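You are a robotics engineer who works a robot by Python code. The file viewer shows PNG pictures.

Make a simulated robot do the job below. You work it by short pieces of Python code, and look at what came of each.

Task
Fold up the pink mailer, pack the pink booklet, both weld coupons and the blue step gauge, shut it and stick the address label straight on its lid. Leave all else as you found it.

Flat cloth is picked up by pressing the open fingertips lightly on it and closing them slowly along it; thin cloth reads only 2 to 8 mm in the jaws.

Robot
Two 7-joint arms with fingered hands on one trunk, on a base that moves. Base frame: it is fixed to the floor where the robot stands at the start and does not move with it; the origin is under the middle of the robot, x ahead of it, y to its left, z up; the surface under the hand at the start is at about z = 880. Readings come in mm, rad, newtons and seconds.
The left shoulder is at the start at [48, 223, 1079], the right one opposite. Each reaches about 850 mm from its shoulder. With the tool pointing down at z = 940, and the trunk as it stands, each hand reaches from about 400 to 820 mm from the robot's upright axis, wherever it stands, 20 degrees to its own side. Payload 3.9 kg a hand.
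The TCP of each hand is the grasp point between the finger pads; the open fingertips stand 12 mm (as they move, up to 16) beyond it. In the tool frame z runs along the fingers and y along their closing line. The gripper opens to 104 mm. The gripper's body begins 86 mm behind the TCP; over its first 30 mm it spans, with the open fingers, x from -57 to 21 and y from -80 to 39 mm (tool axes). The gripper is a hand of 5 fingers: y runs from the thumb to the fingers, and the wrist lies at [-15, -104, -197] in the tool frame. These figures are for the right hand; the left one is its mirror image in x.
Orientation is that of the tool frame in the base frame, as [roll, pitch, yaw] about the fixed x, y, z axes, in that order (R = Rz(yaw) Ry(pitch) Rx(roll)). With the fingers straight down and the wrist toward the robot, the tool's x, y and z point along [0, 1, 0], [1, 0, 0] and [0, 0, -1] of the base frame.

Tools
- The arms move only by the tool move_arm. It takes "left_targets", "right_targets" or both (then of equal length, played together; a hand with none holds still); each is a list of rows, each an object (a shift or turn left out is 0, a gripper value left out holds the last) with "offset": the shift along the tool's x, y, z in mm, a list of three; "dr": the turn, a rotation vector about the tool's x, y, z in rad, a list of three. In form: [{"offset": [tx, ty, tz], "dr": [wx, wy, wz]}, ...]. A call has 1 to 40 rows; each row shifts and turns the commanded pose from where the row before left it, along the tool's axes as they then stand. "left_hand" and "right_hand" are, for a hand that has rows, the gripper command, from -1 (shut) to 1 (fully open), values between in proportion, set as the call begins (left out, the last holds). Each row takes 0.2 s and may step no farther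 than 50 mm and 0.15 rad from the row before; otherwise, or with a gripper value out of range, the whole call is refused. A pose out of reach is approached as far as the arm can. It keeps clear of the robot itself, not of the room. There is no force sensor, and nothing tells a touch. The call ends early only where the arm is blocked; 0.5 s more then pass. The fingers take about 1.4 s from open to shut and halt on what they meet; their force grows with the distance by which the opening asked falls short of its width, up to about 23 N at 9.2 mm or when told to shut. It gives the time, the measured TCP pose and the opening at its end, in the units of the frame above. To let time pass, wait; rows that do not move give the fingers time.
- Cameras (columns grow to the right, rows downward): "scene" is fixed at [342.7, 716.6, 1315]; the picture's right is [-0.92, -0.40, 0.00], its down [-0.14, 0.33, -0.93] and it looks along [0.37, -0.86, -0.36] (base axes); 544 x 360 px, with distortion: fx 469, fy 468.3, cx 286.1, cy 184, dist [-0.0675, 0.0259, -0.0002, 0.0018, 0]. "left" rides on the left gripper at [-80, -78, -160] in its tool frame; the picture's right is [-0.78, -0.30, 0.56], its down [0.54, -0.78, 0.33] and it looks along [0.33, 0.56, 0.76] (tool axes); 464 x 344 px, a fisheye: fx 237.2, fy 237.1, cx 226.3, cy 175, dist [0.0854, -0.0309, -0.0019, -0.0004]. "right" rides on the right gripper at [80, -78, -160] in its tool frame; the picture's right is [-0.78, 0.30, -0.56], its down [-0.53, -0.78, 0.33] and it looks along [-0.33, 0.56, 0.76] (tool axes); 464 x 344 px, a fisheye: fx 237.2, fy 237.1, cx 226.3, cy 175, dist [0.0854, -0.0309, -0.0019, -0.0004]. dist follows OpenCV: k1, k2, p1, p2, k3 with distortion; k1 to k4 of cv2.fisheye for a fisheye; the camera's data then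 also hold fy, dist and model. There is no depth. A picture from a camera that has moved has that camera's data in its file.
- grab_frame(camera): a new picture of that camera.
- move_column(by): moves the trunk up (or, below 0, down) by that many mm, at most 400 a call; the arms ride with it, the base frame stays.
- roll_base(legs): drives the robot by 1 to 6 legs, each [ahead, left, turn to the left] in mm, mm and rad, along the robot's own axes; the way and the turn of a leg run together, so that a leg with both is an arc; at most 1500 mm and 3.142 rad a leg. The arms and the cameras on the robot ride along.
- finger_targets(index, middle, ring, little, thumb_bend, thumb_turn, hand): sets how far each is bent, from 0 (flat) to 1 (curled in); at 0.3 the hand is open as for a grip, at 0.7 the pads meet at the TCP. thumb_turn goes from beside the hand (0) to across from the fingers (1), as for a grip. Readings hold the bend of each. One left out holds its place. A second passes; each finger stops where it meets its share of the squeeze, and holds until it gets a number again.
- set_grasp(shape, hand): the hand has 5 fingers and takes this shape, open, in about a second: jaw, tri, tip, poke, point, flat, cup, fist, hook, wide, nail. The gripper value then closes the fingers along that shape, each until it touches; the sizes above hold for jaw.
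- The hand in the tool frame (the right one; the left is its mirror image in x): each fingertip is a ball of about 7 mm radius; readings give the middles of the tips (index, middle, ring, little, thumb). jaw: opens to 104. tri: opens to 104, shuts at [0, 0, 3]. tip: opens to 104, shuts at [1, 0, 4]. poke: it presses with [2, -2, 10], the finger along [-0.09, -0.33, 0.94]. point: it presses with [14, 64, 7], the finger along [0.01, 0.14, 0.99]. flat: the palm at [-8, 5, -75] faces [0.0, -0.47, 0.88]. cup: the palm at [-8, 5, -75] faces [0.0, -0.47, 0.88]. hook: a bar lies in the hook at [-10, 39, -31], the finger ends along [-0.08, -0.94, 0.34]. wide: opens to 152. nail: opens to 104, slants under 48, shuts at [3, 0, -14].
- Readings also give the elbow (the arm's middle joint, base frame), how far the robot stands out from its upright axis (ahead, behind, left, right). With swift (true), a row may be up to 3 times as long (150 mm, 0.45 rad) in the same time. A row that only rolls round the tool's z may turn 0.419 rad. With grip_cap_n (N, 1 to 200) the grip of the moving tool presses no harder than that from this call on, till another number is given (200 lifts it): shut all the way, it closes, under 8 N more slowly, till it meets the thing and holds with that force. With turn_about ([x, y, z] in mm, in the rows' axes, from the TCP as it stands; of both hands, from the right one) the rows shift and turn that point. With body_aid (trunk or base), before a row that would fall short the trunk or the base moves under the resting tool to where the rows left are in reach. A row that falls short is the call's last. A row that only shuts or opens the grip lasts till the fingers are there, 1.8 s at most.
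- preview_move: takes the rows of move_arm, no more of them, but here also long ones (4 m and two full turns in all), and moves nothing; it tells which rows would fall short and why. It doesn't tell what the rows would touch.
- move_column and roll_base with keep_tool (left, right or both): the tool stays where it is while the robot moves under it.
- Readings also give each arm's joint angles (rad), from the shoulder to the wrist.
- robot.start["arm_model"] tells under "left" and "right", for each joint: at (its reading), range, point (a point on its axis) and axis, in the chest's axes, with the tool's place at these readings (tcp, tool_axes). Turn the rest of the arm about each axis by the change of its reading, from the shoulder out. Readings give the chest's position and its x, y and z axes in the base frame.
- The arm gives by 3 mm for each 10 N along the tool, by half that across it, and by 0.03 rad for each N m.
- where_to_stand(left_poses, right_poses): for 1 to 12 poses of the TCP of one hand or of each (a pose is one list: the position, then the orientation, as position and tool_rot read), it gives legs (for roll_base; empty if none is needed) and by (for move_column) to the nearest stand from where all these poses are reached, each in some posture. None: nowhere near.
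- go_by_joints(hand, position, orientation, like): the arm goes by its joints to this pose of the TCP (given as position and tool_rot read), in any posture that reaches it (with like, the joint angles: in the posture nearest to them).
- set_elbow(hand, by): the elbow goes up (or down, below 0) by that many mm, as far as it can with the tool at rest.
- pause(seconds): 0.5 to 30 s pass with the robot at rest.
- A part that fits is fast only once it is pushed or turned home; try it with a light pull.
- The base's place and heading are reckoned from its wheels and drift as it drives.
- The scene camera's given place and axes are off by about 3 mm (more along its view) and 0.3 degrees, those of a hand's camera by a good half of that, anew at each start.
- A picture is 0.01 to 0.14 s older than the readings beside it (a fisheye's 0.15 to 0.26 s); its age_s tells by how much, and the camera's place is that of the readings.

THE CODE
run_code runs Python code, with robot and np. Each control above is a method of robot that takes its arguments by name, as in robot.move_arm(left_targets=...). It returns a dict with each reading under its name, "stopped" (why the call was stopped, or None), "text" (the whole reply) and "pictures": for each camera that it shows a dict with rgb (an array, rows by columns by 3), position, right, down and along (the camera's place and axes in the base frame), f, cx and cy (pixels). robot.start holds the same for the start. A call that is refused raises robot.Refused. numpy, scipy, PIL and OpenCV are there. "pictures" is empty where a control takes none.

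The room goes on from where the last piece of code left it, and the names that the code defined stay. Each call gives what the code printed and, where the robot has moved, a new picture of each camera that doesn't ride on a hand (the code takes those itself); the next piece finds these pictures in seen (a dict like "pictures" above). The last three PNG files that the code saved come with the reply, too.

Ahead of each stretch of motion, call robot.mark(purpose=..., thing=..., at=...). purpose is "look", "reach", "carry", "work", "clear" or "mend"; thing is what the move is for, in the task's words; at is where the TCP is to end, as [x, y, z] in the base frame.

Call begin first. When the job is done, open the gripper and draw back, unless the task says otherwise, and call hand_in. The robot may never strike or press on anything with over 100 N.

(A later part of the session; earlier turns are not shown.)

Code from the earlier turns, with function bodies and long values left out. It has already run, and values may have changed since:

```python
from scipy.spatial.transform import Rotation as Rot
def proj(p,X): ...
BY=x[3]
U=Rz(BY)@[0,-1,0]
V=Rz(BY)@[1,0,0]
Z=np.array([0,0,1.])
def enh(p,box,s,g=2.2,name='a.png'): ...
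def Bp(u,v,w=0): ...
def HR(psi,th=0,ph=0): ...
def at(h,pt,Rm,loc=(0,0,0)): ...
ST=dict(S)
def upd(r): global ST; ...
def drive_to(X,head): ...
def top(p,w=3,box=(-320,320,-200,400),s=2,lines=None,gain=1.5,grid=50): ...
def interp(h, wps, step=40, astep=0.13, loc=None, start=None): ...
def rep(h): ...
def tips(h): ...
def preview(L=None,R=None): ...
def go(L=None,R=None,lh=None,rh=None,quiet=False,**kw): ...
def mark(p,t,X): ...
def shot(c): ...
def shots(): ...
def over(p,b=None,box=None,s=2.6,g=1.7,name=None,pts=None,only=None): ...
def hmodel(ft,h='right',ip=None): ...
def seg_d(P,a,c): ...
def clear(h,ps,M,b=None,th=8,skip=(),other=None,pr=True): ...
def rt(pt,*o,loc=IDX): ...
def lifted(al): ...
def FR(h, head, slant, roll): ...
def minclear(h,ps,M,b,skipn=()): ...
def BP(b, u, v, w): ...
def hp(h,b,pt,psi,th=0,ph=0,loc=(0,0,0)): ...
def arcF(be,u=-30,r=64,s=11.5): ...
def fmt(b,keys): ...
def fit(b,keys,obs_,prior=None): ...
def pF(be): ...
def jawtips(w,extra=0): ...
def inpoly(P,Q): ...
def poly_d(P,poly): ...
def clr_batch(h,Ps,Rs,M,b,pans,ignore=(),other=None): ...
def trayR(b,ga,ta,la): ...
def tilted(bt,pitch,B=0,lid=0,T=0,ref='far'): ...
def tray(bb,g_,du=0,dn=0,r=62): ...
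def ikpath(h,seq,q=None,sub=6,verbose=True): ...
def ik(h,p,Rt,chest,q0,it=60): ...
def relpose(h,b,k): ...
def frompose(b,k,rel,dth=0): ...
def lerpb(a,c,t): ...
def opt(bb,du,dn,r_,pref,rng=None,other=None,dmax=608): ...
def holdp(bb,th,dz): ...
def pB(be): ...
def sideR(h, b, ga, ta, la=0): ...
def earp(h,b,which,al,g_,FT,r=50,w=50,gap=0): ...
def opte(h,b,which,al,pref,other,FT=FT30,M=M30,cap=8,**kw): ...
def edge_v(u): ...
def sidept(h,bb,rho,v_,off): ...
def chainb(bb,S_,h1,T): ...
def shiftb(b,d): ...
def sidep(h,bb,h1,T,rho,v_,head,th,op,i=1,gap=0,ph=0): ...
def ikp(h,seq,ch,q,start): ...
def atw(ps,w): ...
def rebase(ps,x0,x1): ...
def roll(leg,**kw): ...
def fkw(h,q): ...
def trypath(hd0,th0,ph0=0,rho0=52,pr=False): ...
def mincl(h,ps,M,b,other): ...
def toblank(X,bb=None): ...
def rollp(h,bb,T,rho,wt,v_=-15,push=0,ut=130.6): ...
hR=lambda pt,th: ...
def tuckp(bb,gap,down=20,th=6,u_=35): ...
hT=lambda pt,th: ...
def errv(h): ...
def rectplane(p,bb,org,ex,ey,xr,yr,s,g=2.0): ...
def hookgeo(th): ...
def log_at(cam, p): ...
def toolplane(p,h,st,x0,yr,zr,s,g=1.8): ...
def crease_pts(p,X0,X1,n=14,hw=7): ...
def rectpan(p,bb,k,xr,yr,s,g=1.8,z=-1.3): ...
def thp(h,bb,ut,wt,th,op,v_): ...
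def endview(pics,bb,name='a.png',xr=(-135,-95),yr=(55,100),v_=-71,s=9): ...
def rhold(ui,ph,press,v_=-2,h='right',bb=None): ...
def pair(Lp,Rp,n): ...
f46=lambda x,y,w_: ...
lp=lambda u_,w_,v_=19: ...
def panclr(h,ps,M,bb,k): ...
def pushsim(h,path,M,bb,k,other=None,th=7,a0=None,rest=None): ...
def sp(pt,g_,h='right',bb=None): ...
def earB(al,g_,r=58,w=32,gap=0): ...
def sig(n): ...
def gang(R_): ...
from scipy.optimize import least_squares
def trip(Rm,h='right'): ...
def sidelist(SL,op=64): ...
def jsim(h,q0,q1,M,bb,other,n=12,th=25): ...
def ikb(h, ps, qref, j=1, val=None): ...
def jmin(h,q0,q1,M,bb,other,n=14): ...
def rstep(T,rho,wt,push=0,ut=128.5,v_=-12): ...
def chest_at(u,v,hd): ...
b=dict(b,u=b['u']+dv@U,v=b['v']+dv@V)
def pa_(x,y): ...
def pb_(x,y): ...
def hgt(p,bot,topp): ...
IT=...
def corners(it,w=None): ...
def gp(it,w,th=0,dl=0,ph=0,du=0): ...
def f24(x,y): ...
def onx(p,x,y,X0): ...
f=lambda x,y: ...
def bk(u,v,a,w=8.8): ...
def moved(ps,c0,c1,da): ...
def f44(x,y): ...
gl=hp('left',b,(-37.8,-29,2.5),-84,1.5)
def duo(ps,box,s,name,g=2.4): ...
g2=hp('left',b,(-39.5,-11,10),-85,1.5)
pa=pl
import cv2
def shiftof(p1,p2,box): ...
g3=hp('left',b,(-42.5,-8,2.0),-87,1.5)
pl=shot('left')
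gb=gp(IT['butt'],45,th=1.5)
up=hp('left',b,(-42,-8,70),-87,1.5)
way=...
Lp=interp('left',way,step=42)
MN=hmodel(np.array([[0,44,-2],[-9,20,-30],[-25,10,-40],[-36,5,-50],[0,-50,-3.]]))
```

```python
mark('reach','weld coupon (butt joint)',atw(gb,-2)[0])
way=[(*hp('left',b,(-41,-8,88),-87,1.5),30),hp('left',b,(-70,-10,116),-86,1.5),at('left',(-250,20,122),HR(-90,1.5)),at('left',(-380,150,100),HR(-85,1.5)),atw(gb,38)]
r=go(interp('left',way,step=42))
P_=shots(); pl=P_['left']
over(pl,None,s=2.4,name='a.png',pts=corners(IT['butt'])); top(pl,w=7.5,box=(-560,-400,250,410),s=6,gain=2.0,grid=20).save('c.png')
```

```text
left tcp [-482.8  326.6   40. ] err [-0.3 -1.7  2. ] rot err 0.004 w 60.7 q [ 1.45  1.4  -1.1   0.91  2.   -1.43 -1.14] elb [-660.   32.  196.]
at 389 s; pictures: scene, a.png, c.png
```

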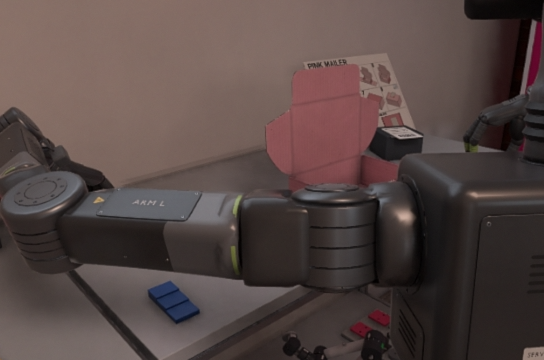

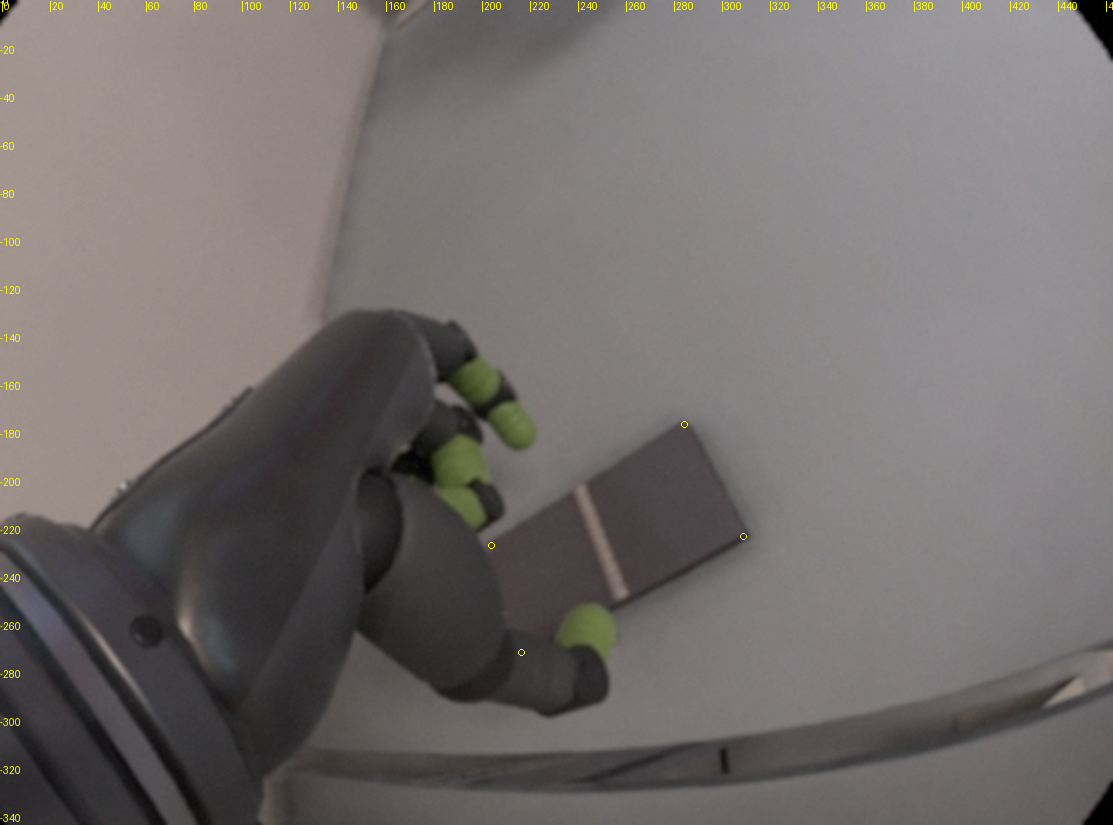

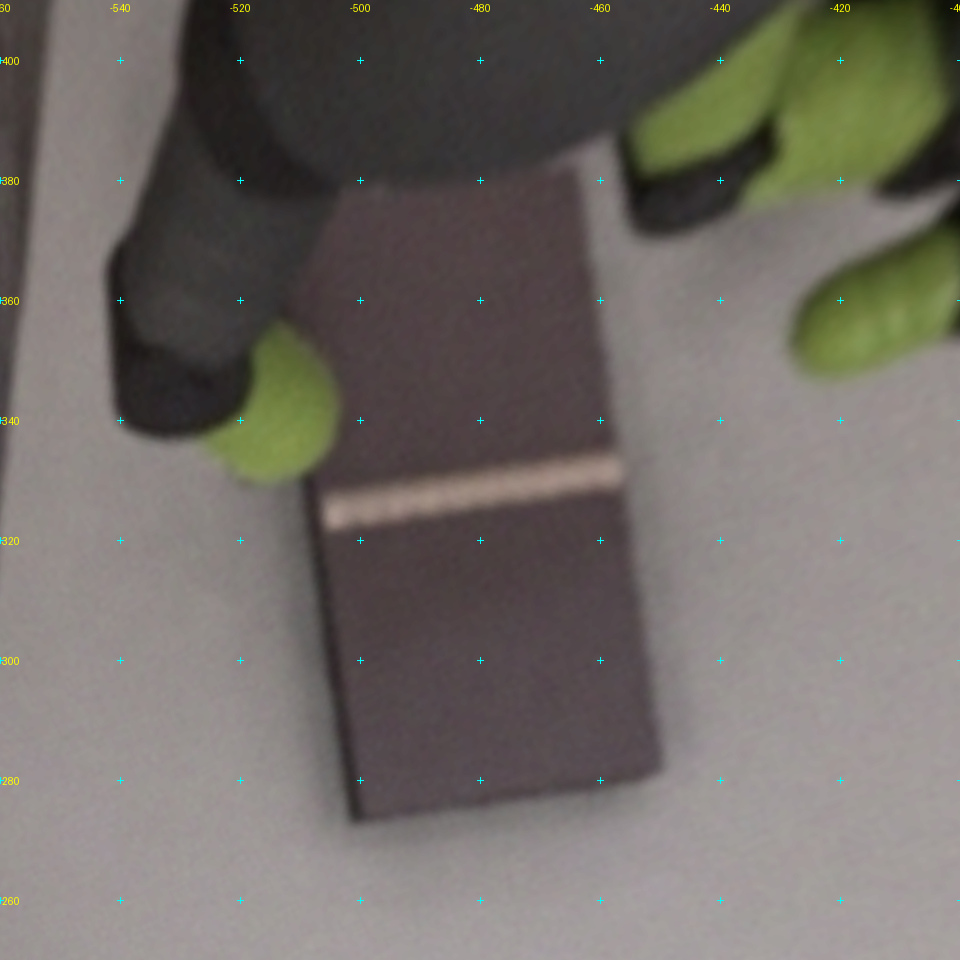

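```python
IT['butt'].update(c=(-481.0,330.3),a=8.2)
gb=gp(IT['butt'],-0.3,th=2.0,du=0.5)
r=go(interp('left',[atw(gb,15),(*gb,6)],step=14),lh=58/52-1); print(ST['left_width'],tips('left').round(1)[[0,4]],ST['left_fingertips'])
p0=shot('left')
r=go([atw(gb,-3.5)],lh=-1,grip_cap_n=12); print(ST['left_width'],tips('left').round(1)[[0,4]],ST['left_fingertips'])
pa=shot('left')
mark('carry','weld coupon (butt joint)',hp('left',b,(46,0,2),-90)[0])
r=go([atw(gb,1),atw(gb,6),atw(gb,12)]); print(ST['left_width'],tips('left').round(1)[[0,4]],ST['left_fingertips'])
pl=shot('left')
duo([p0,pa,pl],(170,140,310,300),3.3,'b.png',g=3)
```

```text
left tcp [-481.6  328.4    2. ] err [-1.  -2.   2.3] rot err 0.004 w 57.5 q [ 1.35  1.39 -1.11  0.9   2.08 -1.35 -1.2 ] elb [-659.   33.  186.]
57.5 [[-445.6  333.6    8.6]
 [-518.8  323.6    8.7]] [[0.1, 36.5, -5.3], [9.5, -4.4, -46.7], [25.9, -7.0, -55.1], [36.3, -8.2, -62.0], [0.4, -37.3, -8.0]]
left tcp [-481.2  328.9   -2.8] err [-0.7 -1.4  0.7] rot err 0.005 w 46.9 q [ 1.34  1.39 -1.11  0.9   2.09 -1.34 -1.21] elb [-659.   32.  184.]
46.9 [[-452.5  332.    11. ]
 [-513.   323.6    9.4]] [[-1.0, 29.3, -12.8], [9.5, -4.4, -46.7], [25.9, -7.0, -55.1], [36.3, -8.2, -62.0], [-0.9, -31.8, -13.3]]
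left tcp [-480.5  329.6   11.5] err [ 0.  -0.8 -0.5] rot err 0.007 w 43.1 q [ 1.37  1.39 -1.1   0.9   2.06 -1.38 -1.19] elb [-657.   30.  187.]
43.1 [[-451.8  332.8   25.4]
 [-510.4  323.7   24.1]] [[-1.0, 29.3, -12.8], [9.1, -4.0, -56.5], [24.5, -6.0, -63.7], [35.9, -7.3, -69.1], [-1.7, -30.0, -13.7]]
at 392 s; pictures: scene, b.png
```

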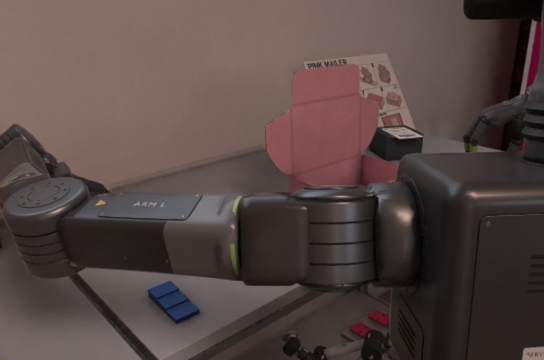

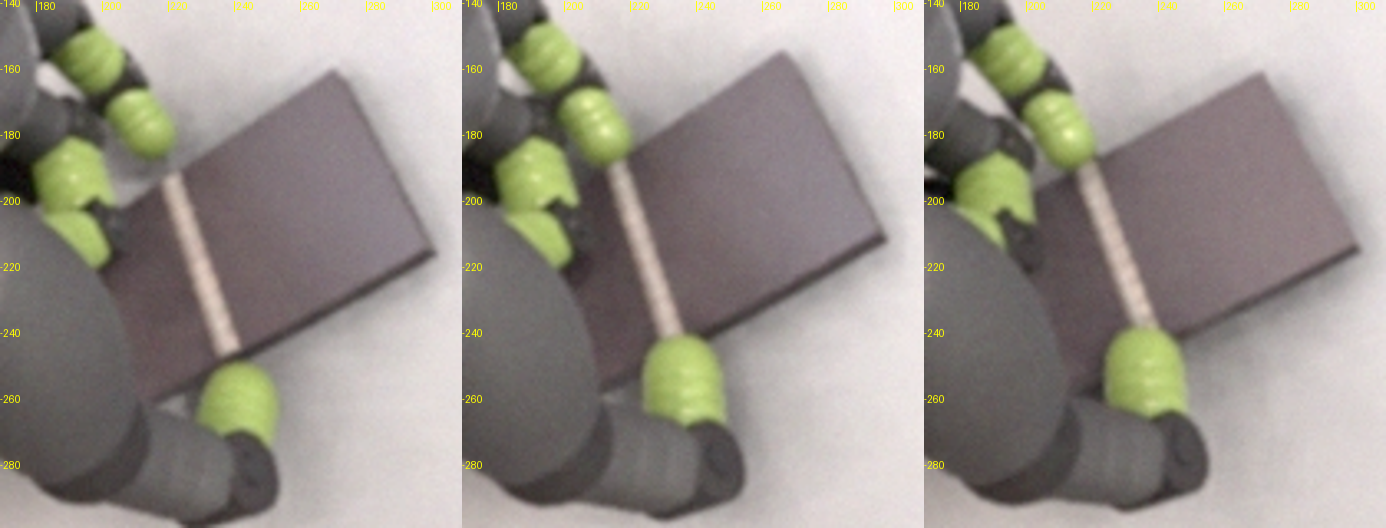

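```python
def platefit(p,obs,x0):
    def rs(x):
        Rm=np.stack([U,V,Z],1)@Rot.from_euler('ZXY',x[3:],degrees=True).as_matrix(); C=Bp(*x[:3])
        return np.concatenate([proj(p,C+Rm@np.array(q,float))[0]-np.array(c) for q,c in obs])
    s=least_squares(rs,x0); print(s.x.round(1),np.abs(s.fun).max().round(2)); return s.x
f=lambda x,y,k:(170+(x-462*k)/3.3-.5,140+y/3.3-.5)
platefit(p0,[((25,-50,0),f(334,69,0)),((-25,-50,0),f(434,250,0)),((25,0,0),f(171,176,0)),((-25,0,0),f(231,353,0))],[-481,328,7,8,0,0])
platefit(pl,[((25,-50,0),f(1261,72,2)),((-25,-50,0),f(1358,244,2)),((25,0,0),f(1084,168,2)),((-25,0,0),f(1144,336,2))],[-481,328,20,8,0,0])
enh(pl,(170,140,310,290),7,g=2.6,name='a.png')
```

```text
[-482.5  327.1    9.8    8.5    3.    -1.3] 0.81
[-481.5  328.    23.4    9.6   14.3    1.9] 1.37
at 392 s; pictures: a.png
```

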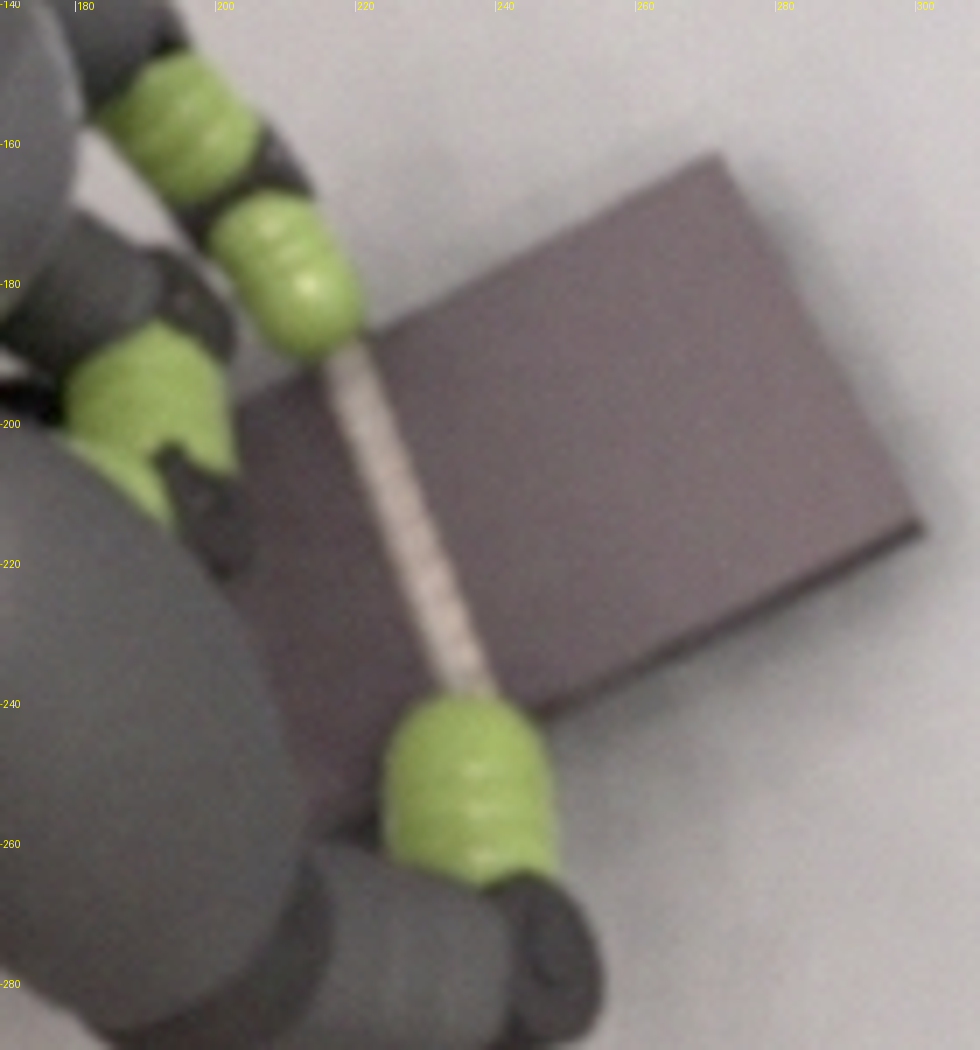

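```python
pa=pl
w1=at('left',(-460,295,20),HR(-84,2)); w2=at('left',(-330,95,26),HR(-94,2))
r=go(interp('left',[(*w1,15),(*w2,32)])); print(ST['left_width'],tips('left').round(1)[[0,4]],ST['left_fingertips'])
pl=shot('left'); enh(pl,(170,140,310,290),7,g=2.6,name='a.png')
```

```text
left tcp [-330.3   93.9   28.4] err [-0.3 -1.1  2.4] rot err 0.005 w 43.0 q [ 1.23  1.63 -1.05  2.03  1.93 -0.99 -0.52] elb [-716.  -15.  212.]
43.0 [[-301.6   90.9   42.2]
 [-360.8   94.2   41. ]] [[-1.0, 29.3, -12.8], [9.1, -2.1, -59.2], [24.7, -3.4, -65.6], [36.7, -6.6, -70.3], [-1.7, -30.0, -13.7]]
at 395 s; pictures: scene, a.png
```

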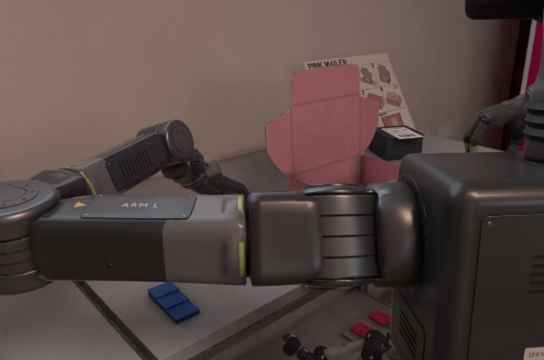

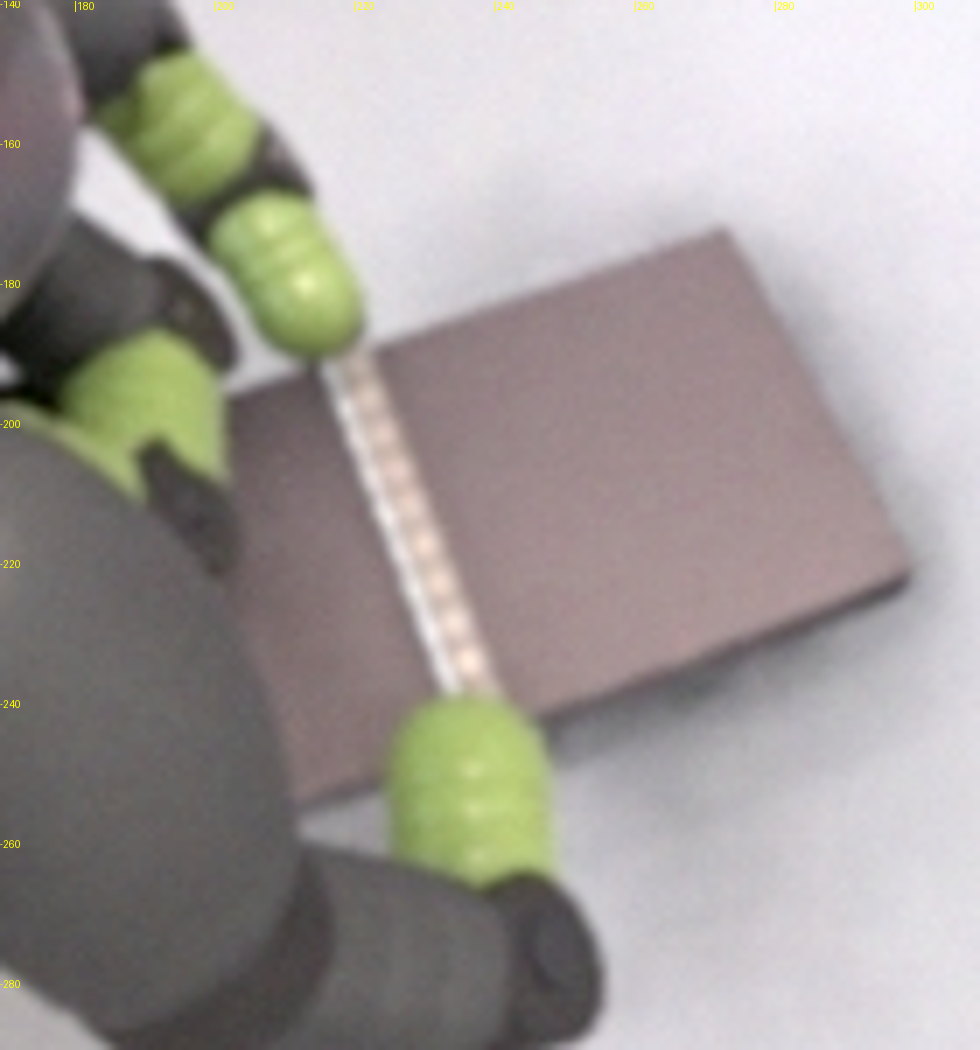

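```python
f7=lambda x,y:(170+x/7-.5,140+y/7-.5)
platefit(pa,[((25,-50,0),f7(718,152)),((-25,-50,0),f7(920,516)),((25,0,0),f7(338,345)),((-25,0,0),f7(473,724))],[-481,328,20,8,0,0])
x=platefit(pl,[((25,-50,0),f7(725,226)),((-25,-50,0),f7(908,563)),((25,0,0),f7(342,355)),((-25,0,0),f7(478,735))],[-330,94,38,-4,20,0])
print(ST['left_bend'])
```

```text
[-4.816e+02  3.277e+02  2.350e+01  9.500e+00  1.420e+01 -4.000e-01] 0.2
[-330.9   93.6   36.    -1.8   28.5   -0.7] 0.51
[0.62, 1.0, 1.0, 1.0, 0.41, 1.0]
at 395 s; pictures: none, as the robot has not moved
```

```python
pl_=hp('left',b,(46,1,1.5),-90,2)
way=[(*at('left',(-305,62,62),HR(-95,2)),24),(*at('left',(-235,40,115),HR(-97,2)),32),(*hp('left',b,(-110,3,126),-90,2),38),(*hp('left',b,(15,1,118),-90,2),38),(*hp('left',b,(44,1,85),-90,2),24),(*atw(pl_,42),24),(*atw(pl_,30),12)]
Lp=interp('left',way); print(len(Lp),[clear('left',ps,MN,b,10) for ps in Lp]); preview(Lp+[pl_])
r=go(Lp); print(ST['left_width'],ST['left_fingertips'])
pl=shot('left'); over(pl,b,s=2.4,g=2.6,name='a.png')
```

```text
18 [[], [], [], [], [], [], [], [], [], [], [], [], [], [], [], [], ['sR/f1 5', 'sR/f0 5', 'iR/f1 4', 'iR/f0 5'], ['sR/f1 4', 'sR/f0 4', 'iR/f1 1', 'iR/f0 2']]
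19 rows: every row is in reach
left fingertips at the last pose, as now bent (base frame): [[572.0, -304.0, 897.0], [595.0, -279.0, 941.0], [611.0, -284.0, 948.0], [622.0, -287.0, 952.0], [597.0, -250.0, 895.0]]
left tcp [19.4 18.5 29. ] err [-1.9 -1.9 -1. ] rot err 0.003 w 42.9 q [ 1.51  0.52 -1.2   1.46  1.39 -1.13 -0.04] elb [-385.   57.  153.]
42.9 [[-0.8, 29.8, -13.1], [9.1, -2.1, -59.2], [24.7, -3.4, -65.6], [36.7, -6.6, -70.3], [-0.6, -28.3, -14.3]]
at 400 s; pictures: scene, a.png
```

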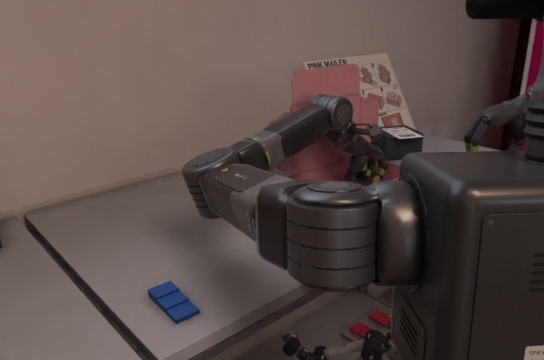

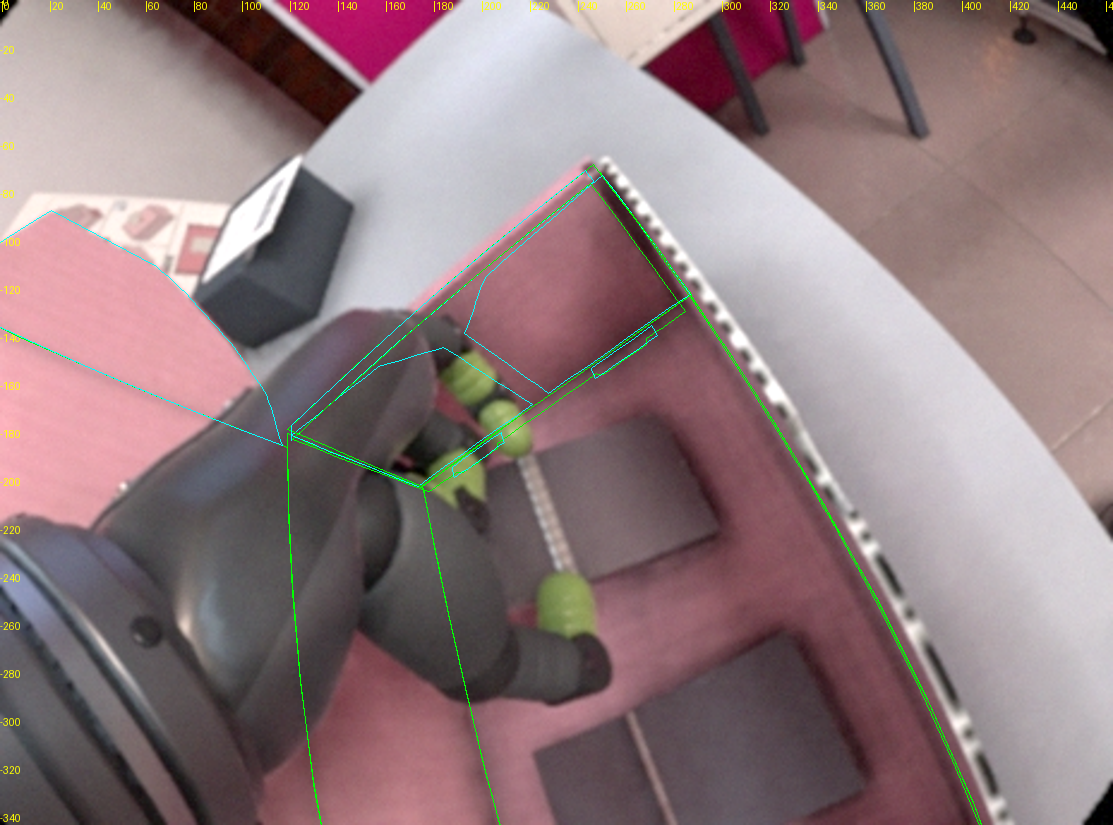

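```python
pl_=hp('left',b,(46,6,0.8),-90,2)
r=go(interp('left',[(*hp('left',b,(46,3,18),-90,2),12),(*pl_,6)])); print(ST['left_width'])
mark('clear','weld coupon (butt joint)',atw(pl_,100)[0])
r=go([atw(pl_,3),atw(pl_,8),atw(pl_,15)],lh=58/52-1,grip_cap_n=200,quiet=True)
pl=shot('left'); over(pl,b,s=2.4,g=2.6,name='a.png')
gg=gp(IT['gauge'],36,th=2,dl=5)
way=[(*hp('left',b,(40,4,60),-90,2),26),hp('left',b,(10,2,100),-90,2),hp('left',b,(-60,2,116),-90,2),at('left',(-260,36,112),HR(-98,2)),at('left',(-450,32,70),HR(-98,2)),gg]
Lp=interp('left',way,step=42); print([clear('left',ps,MN,b,10) for ps in Lp]); preview(Lp+[atw(gg,-5)])
```

```text
left tcp [21.2 24.6  1.9] err [-0.8 -0.8  1.1] rot err 0.005 w 6.4 q [ 1.46  0.52 -1.21  1.44  1.37 -1.09 -0.07] elb [-388.   57.  140.]
6.4
[['sR/f1 6', 'sR/f0 7', 'iR/f1 5', 'iR/f0 6'], [], [], [], [], [], [], [], [], [], [], [], [], [], [], [], [], []]
19 rows: every row is in reach
left fingertips at the last pose, as now bent (base frame): [[737.0, 196.0, 884.0], [763.0, 230.0, 922.0], [779.0, 225.0, 933.0], [790.0, 222.0, 939.0], [771.0, 264.0, 881.0]]
at 403 s; pictures: scene, a.png
```

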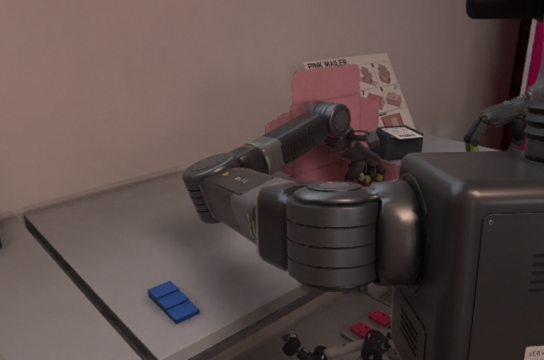

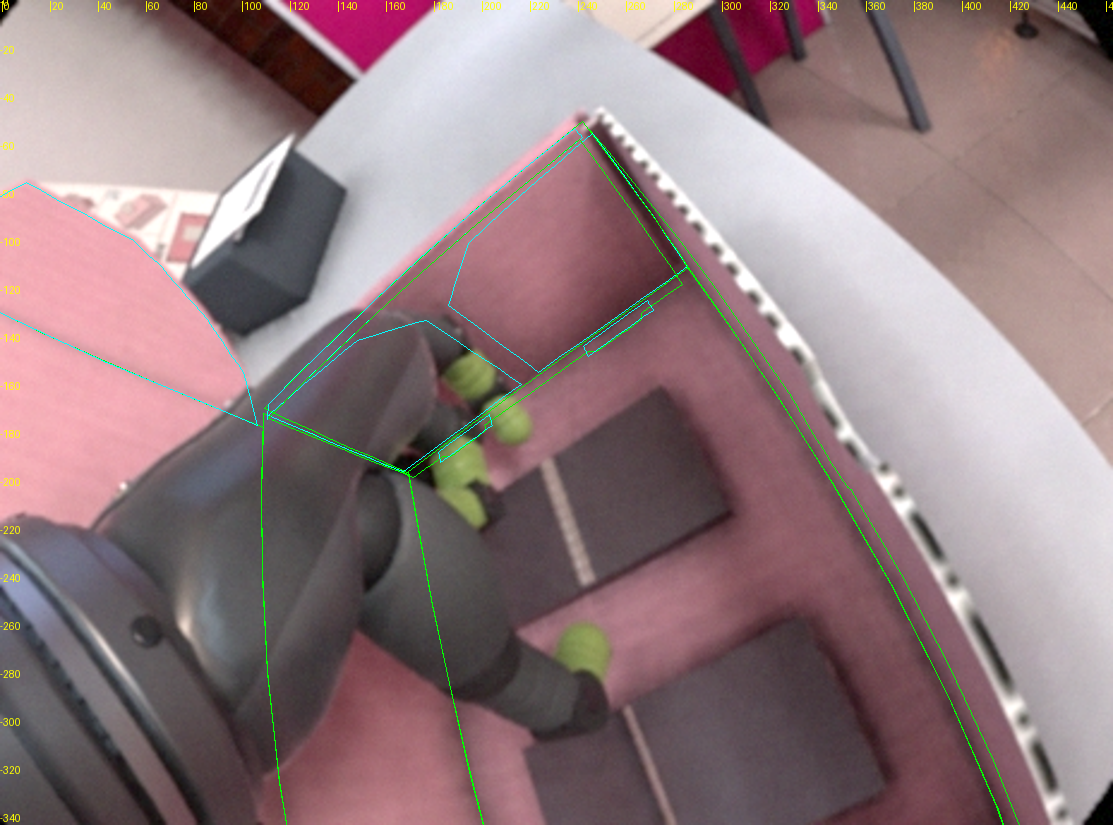

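```python
mark('reach','blue step gauge',atw(gg,-5)[0])
r=go(Lp,lh=51/52-1); print(ST['left_width'],ST['left_fingertips'])
P_=shots(); pl=P_['left']
over(pl,None,s=2.4,name='a.png',pts=corners(IT['gauge'])); top(pl,w=12,box=(-590,-430,-50,110),s=6,gain=2.0,grid=20).save('c.png')
```

```text
left tcp [-513.5   26.8   36.2] err [-0.5 -2.1  0.2] rot err 0.003 w 50.7 q [ 1.5   2.23 -1.39  2.16  2.29 -1.17 -1.12] elb [-809. -182.  249.]
50.7 [[0.5, 32.4, -12.1], [8.5, -3.6, -47.0], [24.7, -7.2, -55.1], [35.4, -7.8, -62.8], [-0.4, -33.4, -13.0]]
at 408 s; pictures: scene, a.png, c.png
```

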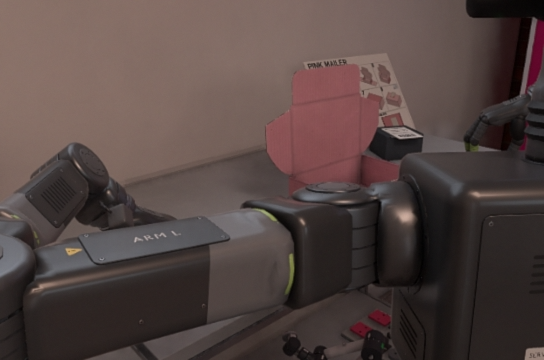

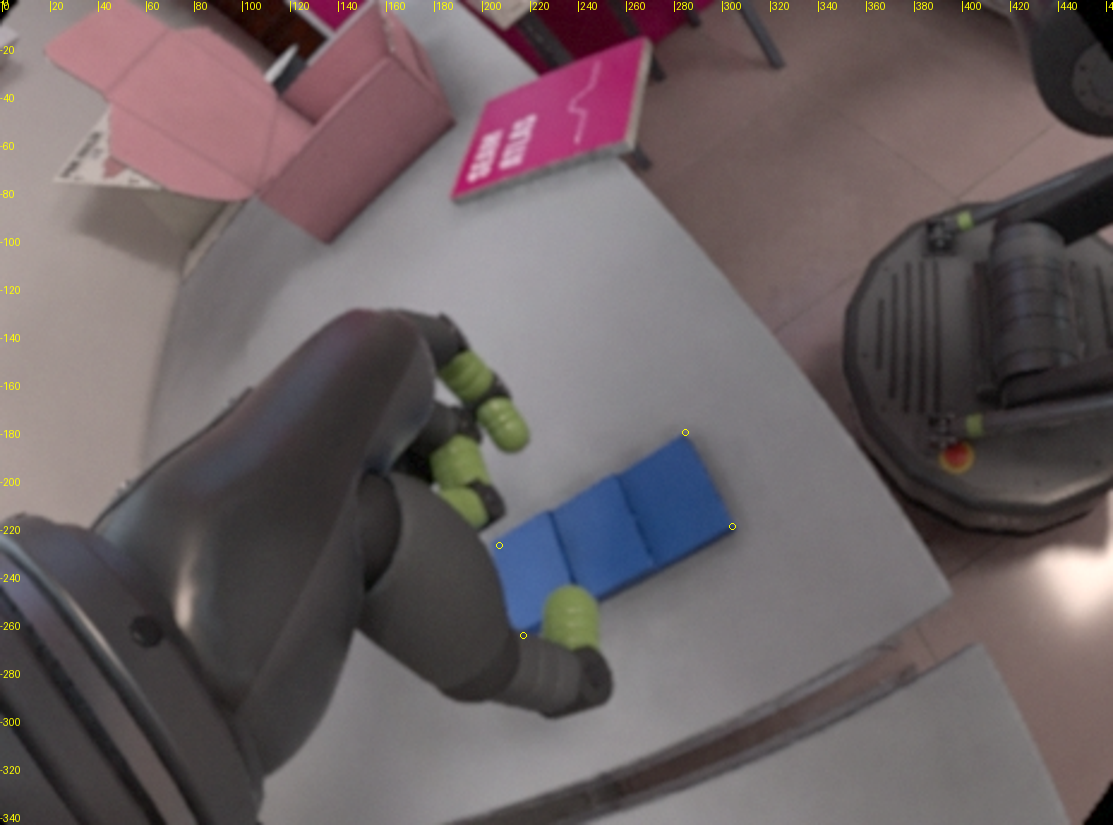

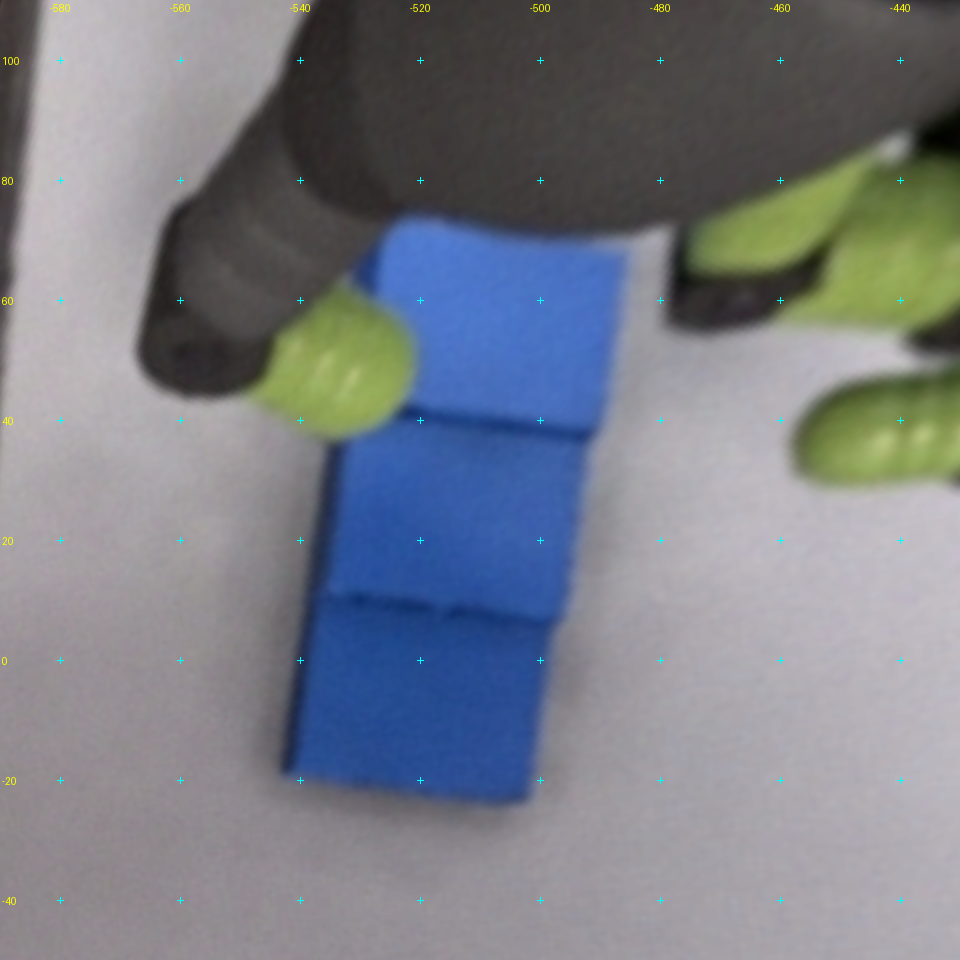

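```python
gg=at('left',(-512.0,31.3,-5.5),HR(-98.3,1.2))
r=go(interp('left',[atw(gg,10),(*gg,6)],step=14)); print(ST['left_width'],tips('left').round(1)[[0,4]])
r=go([atw(gg,-7)],lh=-1,grip_cap_n=12); print(ST['left_width'],tips('left').round(1)[[0,4]],ST['left_fingertips'])
pa=shot('left')
mark('carry','blue step gauge',hp('left',b,(46,6,2),-90)[0])
w1=at('left',(-470,34,22),HR(-98.3,1.2))
r=go([atw(gg,-2),atw(gg,4),atw(gg,11)]+interp('left',[w1],step=16,start=atw(gg,11))); print(ST['left_width'],tips('left').round(1)[[0,4]],ST['left_fingertips'])
pl=shot('left')
duo([pa,pl],(170,140,310,300),4.8,'b.png',g=2.6)
```

```text
left tcp [-512.5   30.5   -4.2] err [-0.5 -0.8  1.3] rot err 0.005 w 50.6 q [ 1.5   2.2  -1.52  2.15  2.22 -1.08 -1.18] elb [-804. -171.  237.]
50.6 [[-480.7   26.3    8.7]
 [-545.9   35.1    8. ]]
left tcp [-511.9   29.2   -6.1] err [ 0.1 -2.1  0.9] rot err 0.005 w 40.2 q [ 1.5   2.2  -1.53  2.15  2.22 -1.08 -1.18] elb [-805. -168.  238.]
40.2 [[-486.8   23.6    9.1]
 [-539.2   31.3    7.7]] [[-1.8, 26.0, -14.6], [8.5, -3.6, -47.0], [24.7, -7.2, -55.1], [35.4, -7.8, -62.8], [-1.9, -27.0, -14.5]]
left tcp [-471.1   32.5   21.7] err [-1.1 -1.5 -0.3] rot err 0.004 w 34.5 q [ 1.47  2.11 -1.39  2.19  2.21 -1.07 -1.  ] elb [-799. -142.  242.]
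34.5 [[-448.    27.    36.1]
 [-497.6   34.9   35.1]] [[-2.0, 24.0, -13.9], [8.9, -2.7, -57.3], [25.1, -7.0, -65.4], [36.2, -6.8, -69.5], [-1.5, -26.3, -14.0]]
at 412 s; pictures: scene, b.png
```

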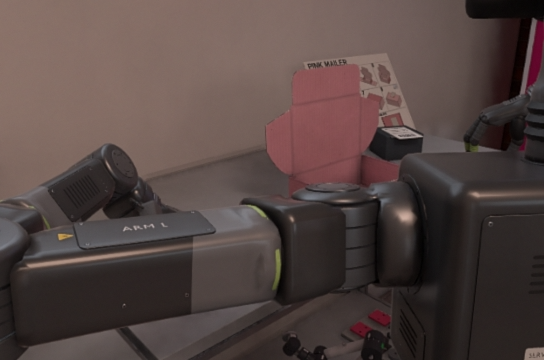

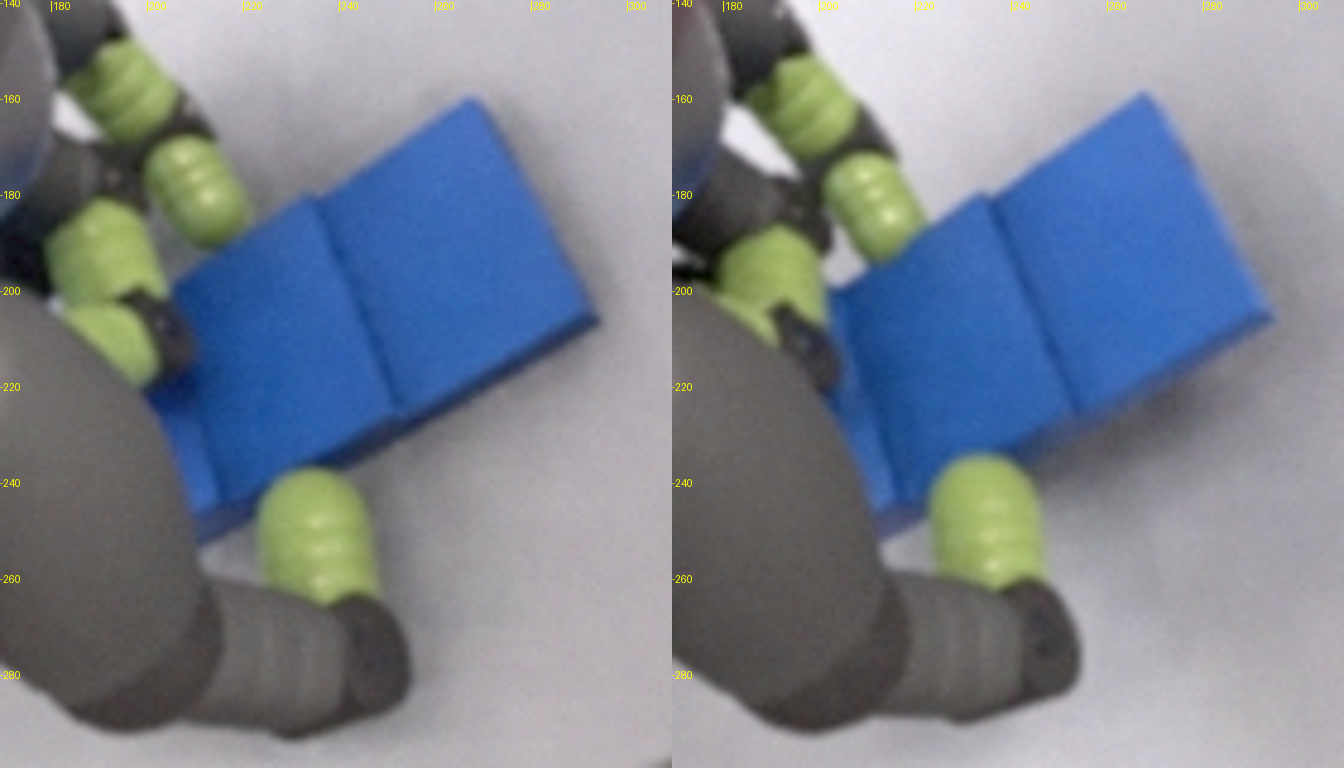

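```python
pl_=hp('left',b,(45.5,9,4.5),-90,1.2)
way=[(*at('left',(-370,40,52),HR(-98,1.2)),30),(*at('left',(-245,44,105),HR(-98,1.2)),38),(*hp('left',b,(-110,7,120),-90,1.2),38),(*hp('left',b,(15,7,112),-90,1.2),38),(*hp('left',b,(44,8,75),-90,1.2),24),(*atw(pl_,36),22),(*atw(pl_,22),14)]
Lp=interp('left',way); print(len(Lp),[clear('left',ps,MN,b,8) for ps in Lp]); preview(Lp+[pl_])
r=go(Lp); print(ST['left_width'],ST['left_fingertips'])
pl=shot('left'); over(pl,None,box=(130,110,400,340),s=4.2,g=2.8,name='a.png')
```

```text
20 [[], [], [], [], [], [], [], [], [], [], [], [], [], [], [], [], [], [], ['sR/f1 3', 'sR/f0 3', 'iR/f1 1', 'iR/f0 2'], ['iR/f1 1', 'iR/f0 2']]
21 rows: every row is in reach
left fingertips at the last pose, as now bent (base frame): [[580.0, -302.0, 900.0], [602.0, -281.0, 943.0], [618.0, -285.0, 950.0], [629.0, -291.0, 955.0], [602.0, -257.0, 899.0]]
left tcp [22.7 27.  23. ] err [ 0.8 -1.4  1. ] rot err 0.003 w 34.2 q [ 1.53  0.52 -1.25  1.42  1.43 -1.11 -0.07] elb [-381.   62.  160.]
34.2 [[-3.0, 23.5, -14.1], [8.9, -2.7, -57.3], [25.5, -3.5, -65.6], [36.8, -5.0, -71.1], [-1.0, -26.5, -15.0]]
at 417 s; pictures: scene, a.png
```

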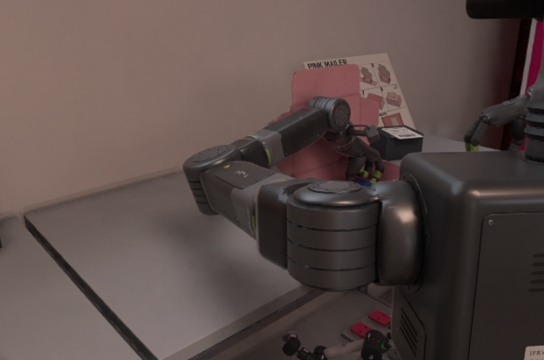

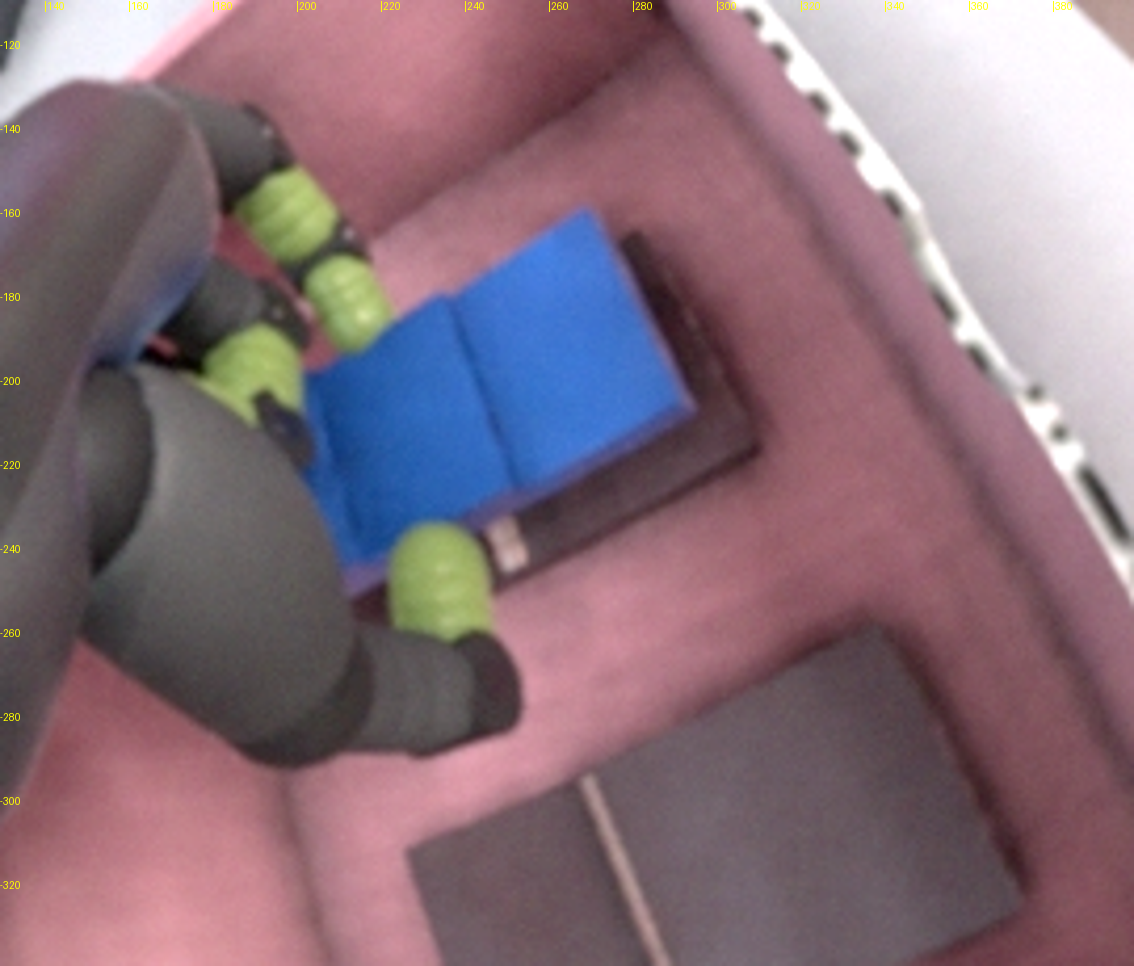

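```python
pl_=hp('left',b,(44.5,10,5),-90,1.2)
r=go(interp('left',[(*pl_,6)])); print(ST['left_width'])
out=at('left',(-190,-15,132),HR(-86,10))
mark('clear','blue step gauge',out[0])
r=go([atw(pl_,5.5),atw(pl_,8),atw(pl_,16)],lh=52/52-1,grip_cap_n=200,quiet=True)
Lp=interp('left',[(*hp('left',b,(38,6,60),-90,2),26),hp('left',b,(10,2,100),-90,2)],step=35)
r=go(Lp,quiet=True)
pl=shot('left'); over(pl,b,s=2.4,g=2.6,name='a.png')
Lp=interp('left',[hp('left',b,(-60,-4,120),-88,4),out],step=40); preview(Lp)
r=go(Lp)
```

```text
left tcp [20.9 27.6  6.3] err [-0.2 -2.   1.3] rot err 0.003 w 34.2 q [ 1.5   0.52 -1.25  1.42  1.41 -1.09 -0.07] elb [-386.   58.  150.]
34.2
5 rows: every row is in reach
left fingertips at the last pose, as now bent (base frame): [[607.0, -96.0, 1029.0], [625.0, -56.0, 1058.0], [642.0, -56.0, 1065.0], [653.0, -55.0, 1072.0], [622.0, -31.0, 1019.0]]
left tcp [-190.6  -15.1  132.9] err [-0.6 -0.1  0.9] rot err 0.007 w 51.3 q [ 1.6   1.2  -1.03  2.26  1.52 -1.18  0.41] elb [-601.   62.  196.]
at 423 s; pictures: scene, a.png
```

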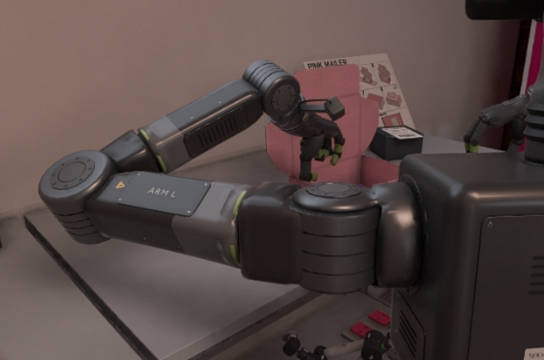

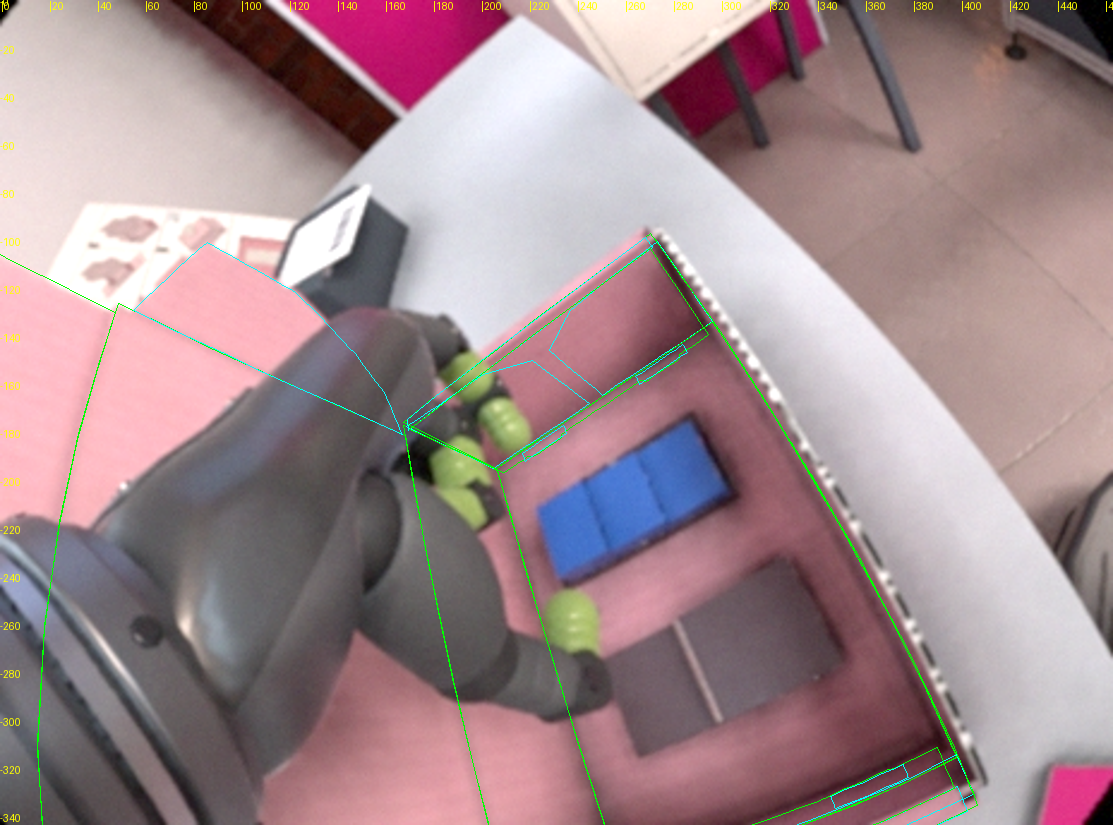

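```python
mark('reach','pink booklet (at the bench edge)',Bp(-278,-126,4))
leg=drive_to(Bp(-103,-532,0),BY+np.radians(-8)); print(leg)
r=roll(leg)
rep('left'); rep('right')
P_=shots()
over(P_['scene'],b,s=2.4,name='a.png',pts=corners(IT['book'])); over(P_['right'],b,s=2.4,name='b.png',pts=corners(IT['book'])); over(P_['left'],b,s=2.4,name='c.png',pts=corners(IT['book']))
```

```text
[33.561707976313905, -283.0998524375212, 0.6487053160944516]
[89.9, 0.1, -0.421] [ -97. -537. -880.]
left tcp [-227.4  -93.   134. ] err [0. 0. 0.] rot err 0.0 w 51.3 q [ 1.6   1.2  -1.03  2.26  1.52 -1.18  0.4 ] elb [-595. -292.  199.]
right tcp [105.4 -98.6 141.1] err [0. 0. 0.] rot err 0.0 w 33.3 q [ 1.44  0.91 -0.82  1.9   1.8  -1.38 -0.25] elb [ 404. -338.  160.]
at 425 s; pictures: scene, a.png, b.png, c.png
```

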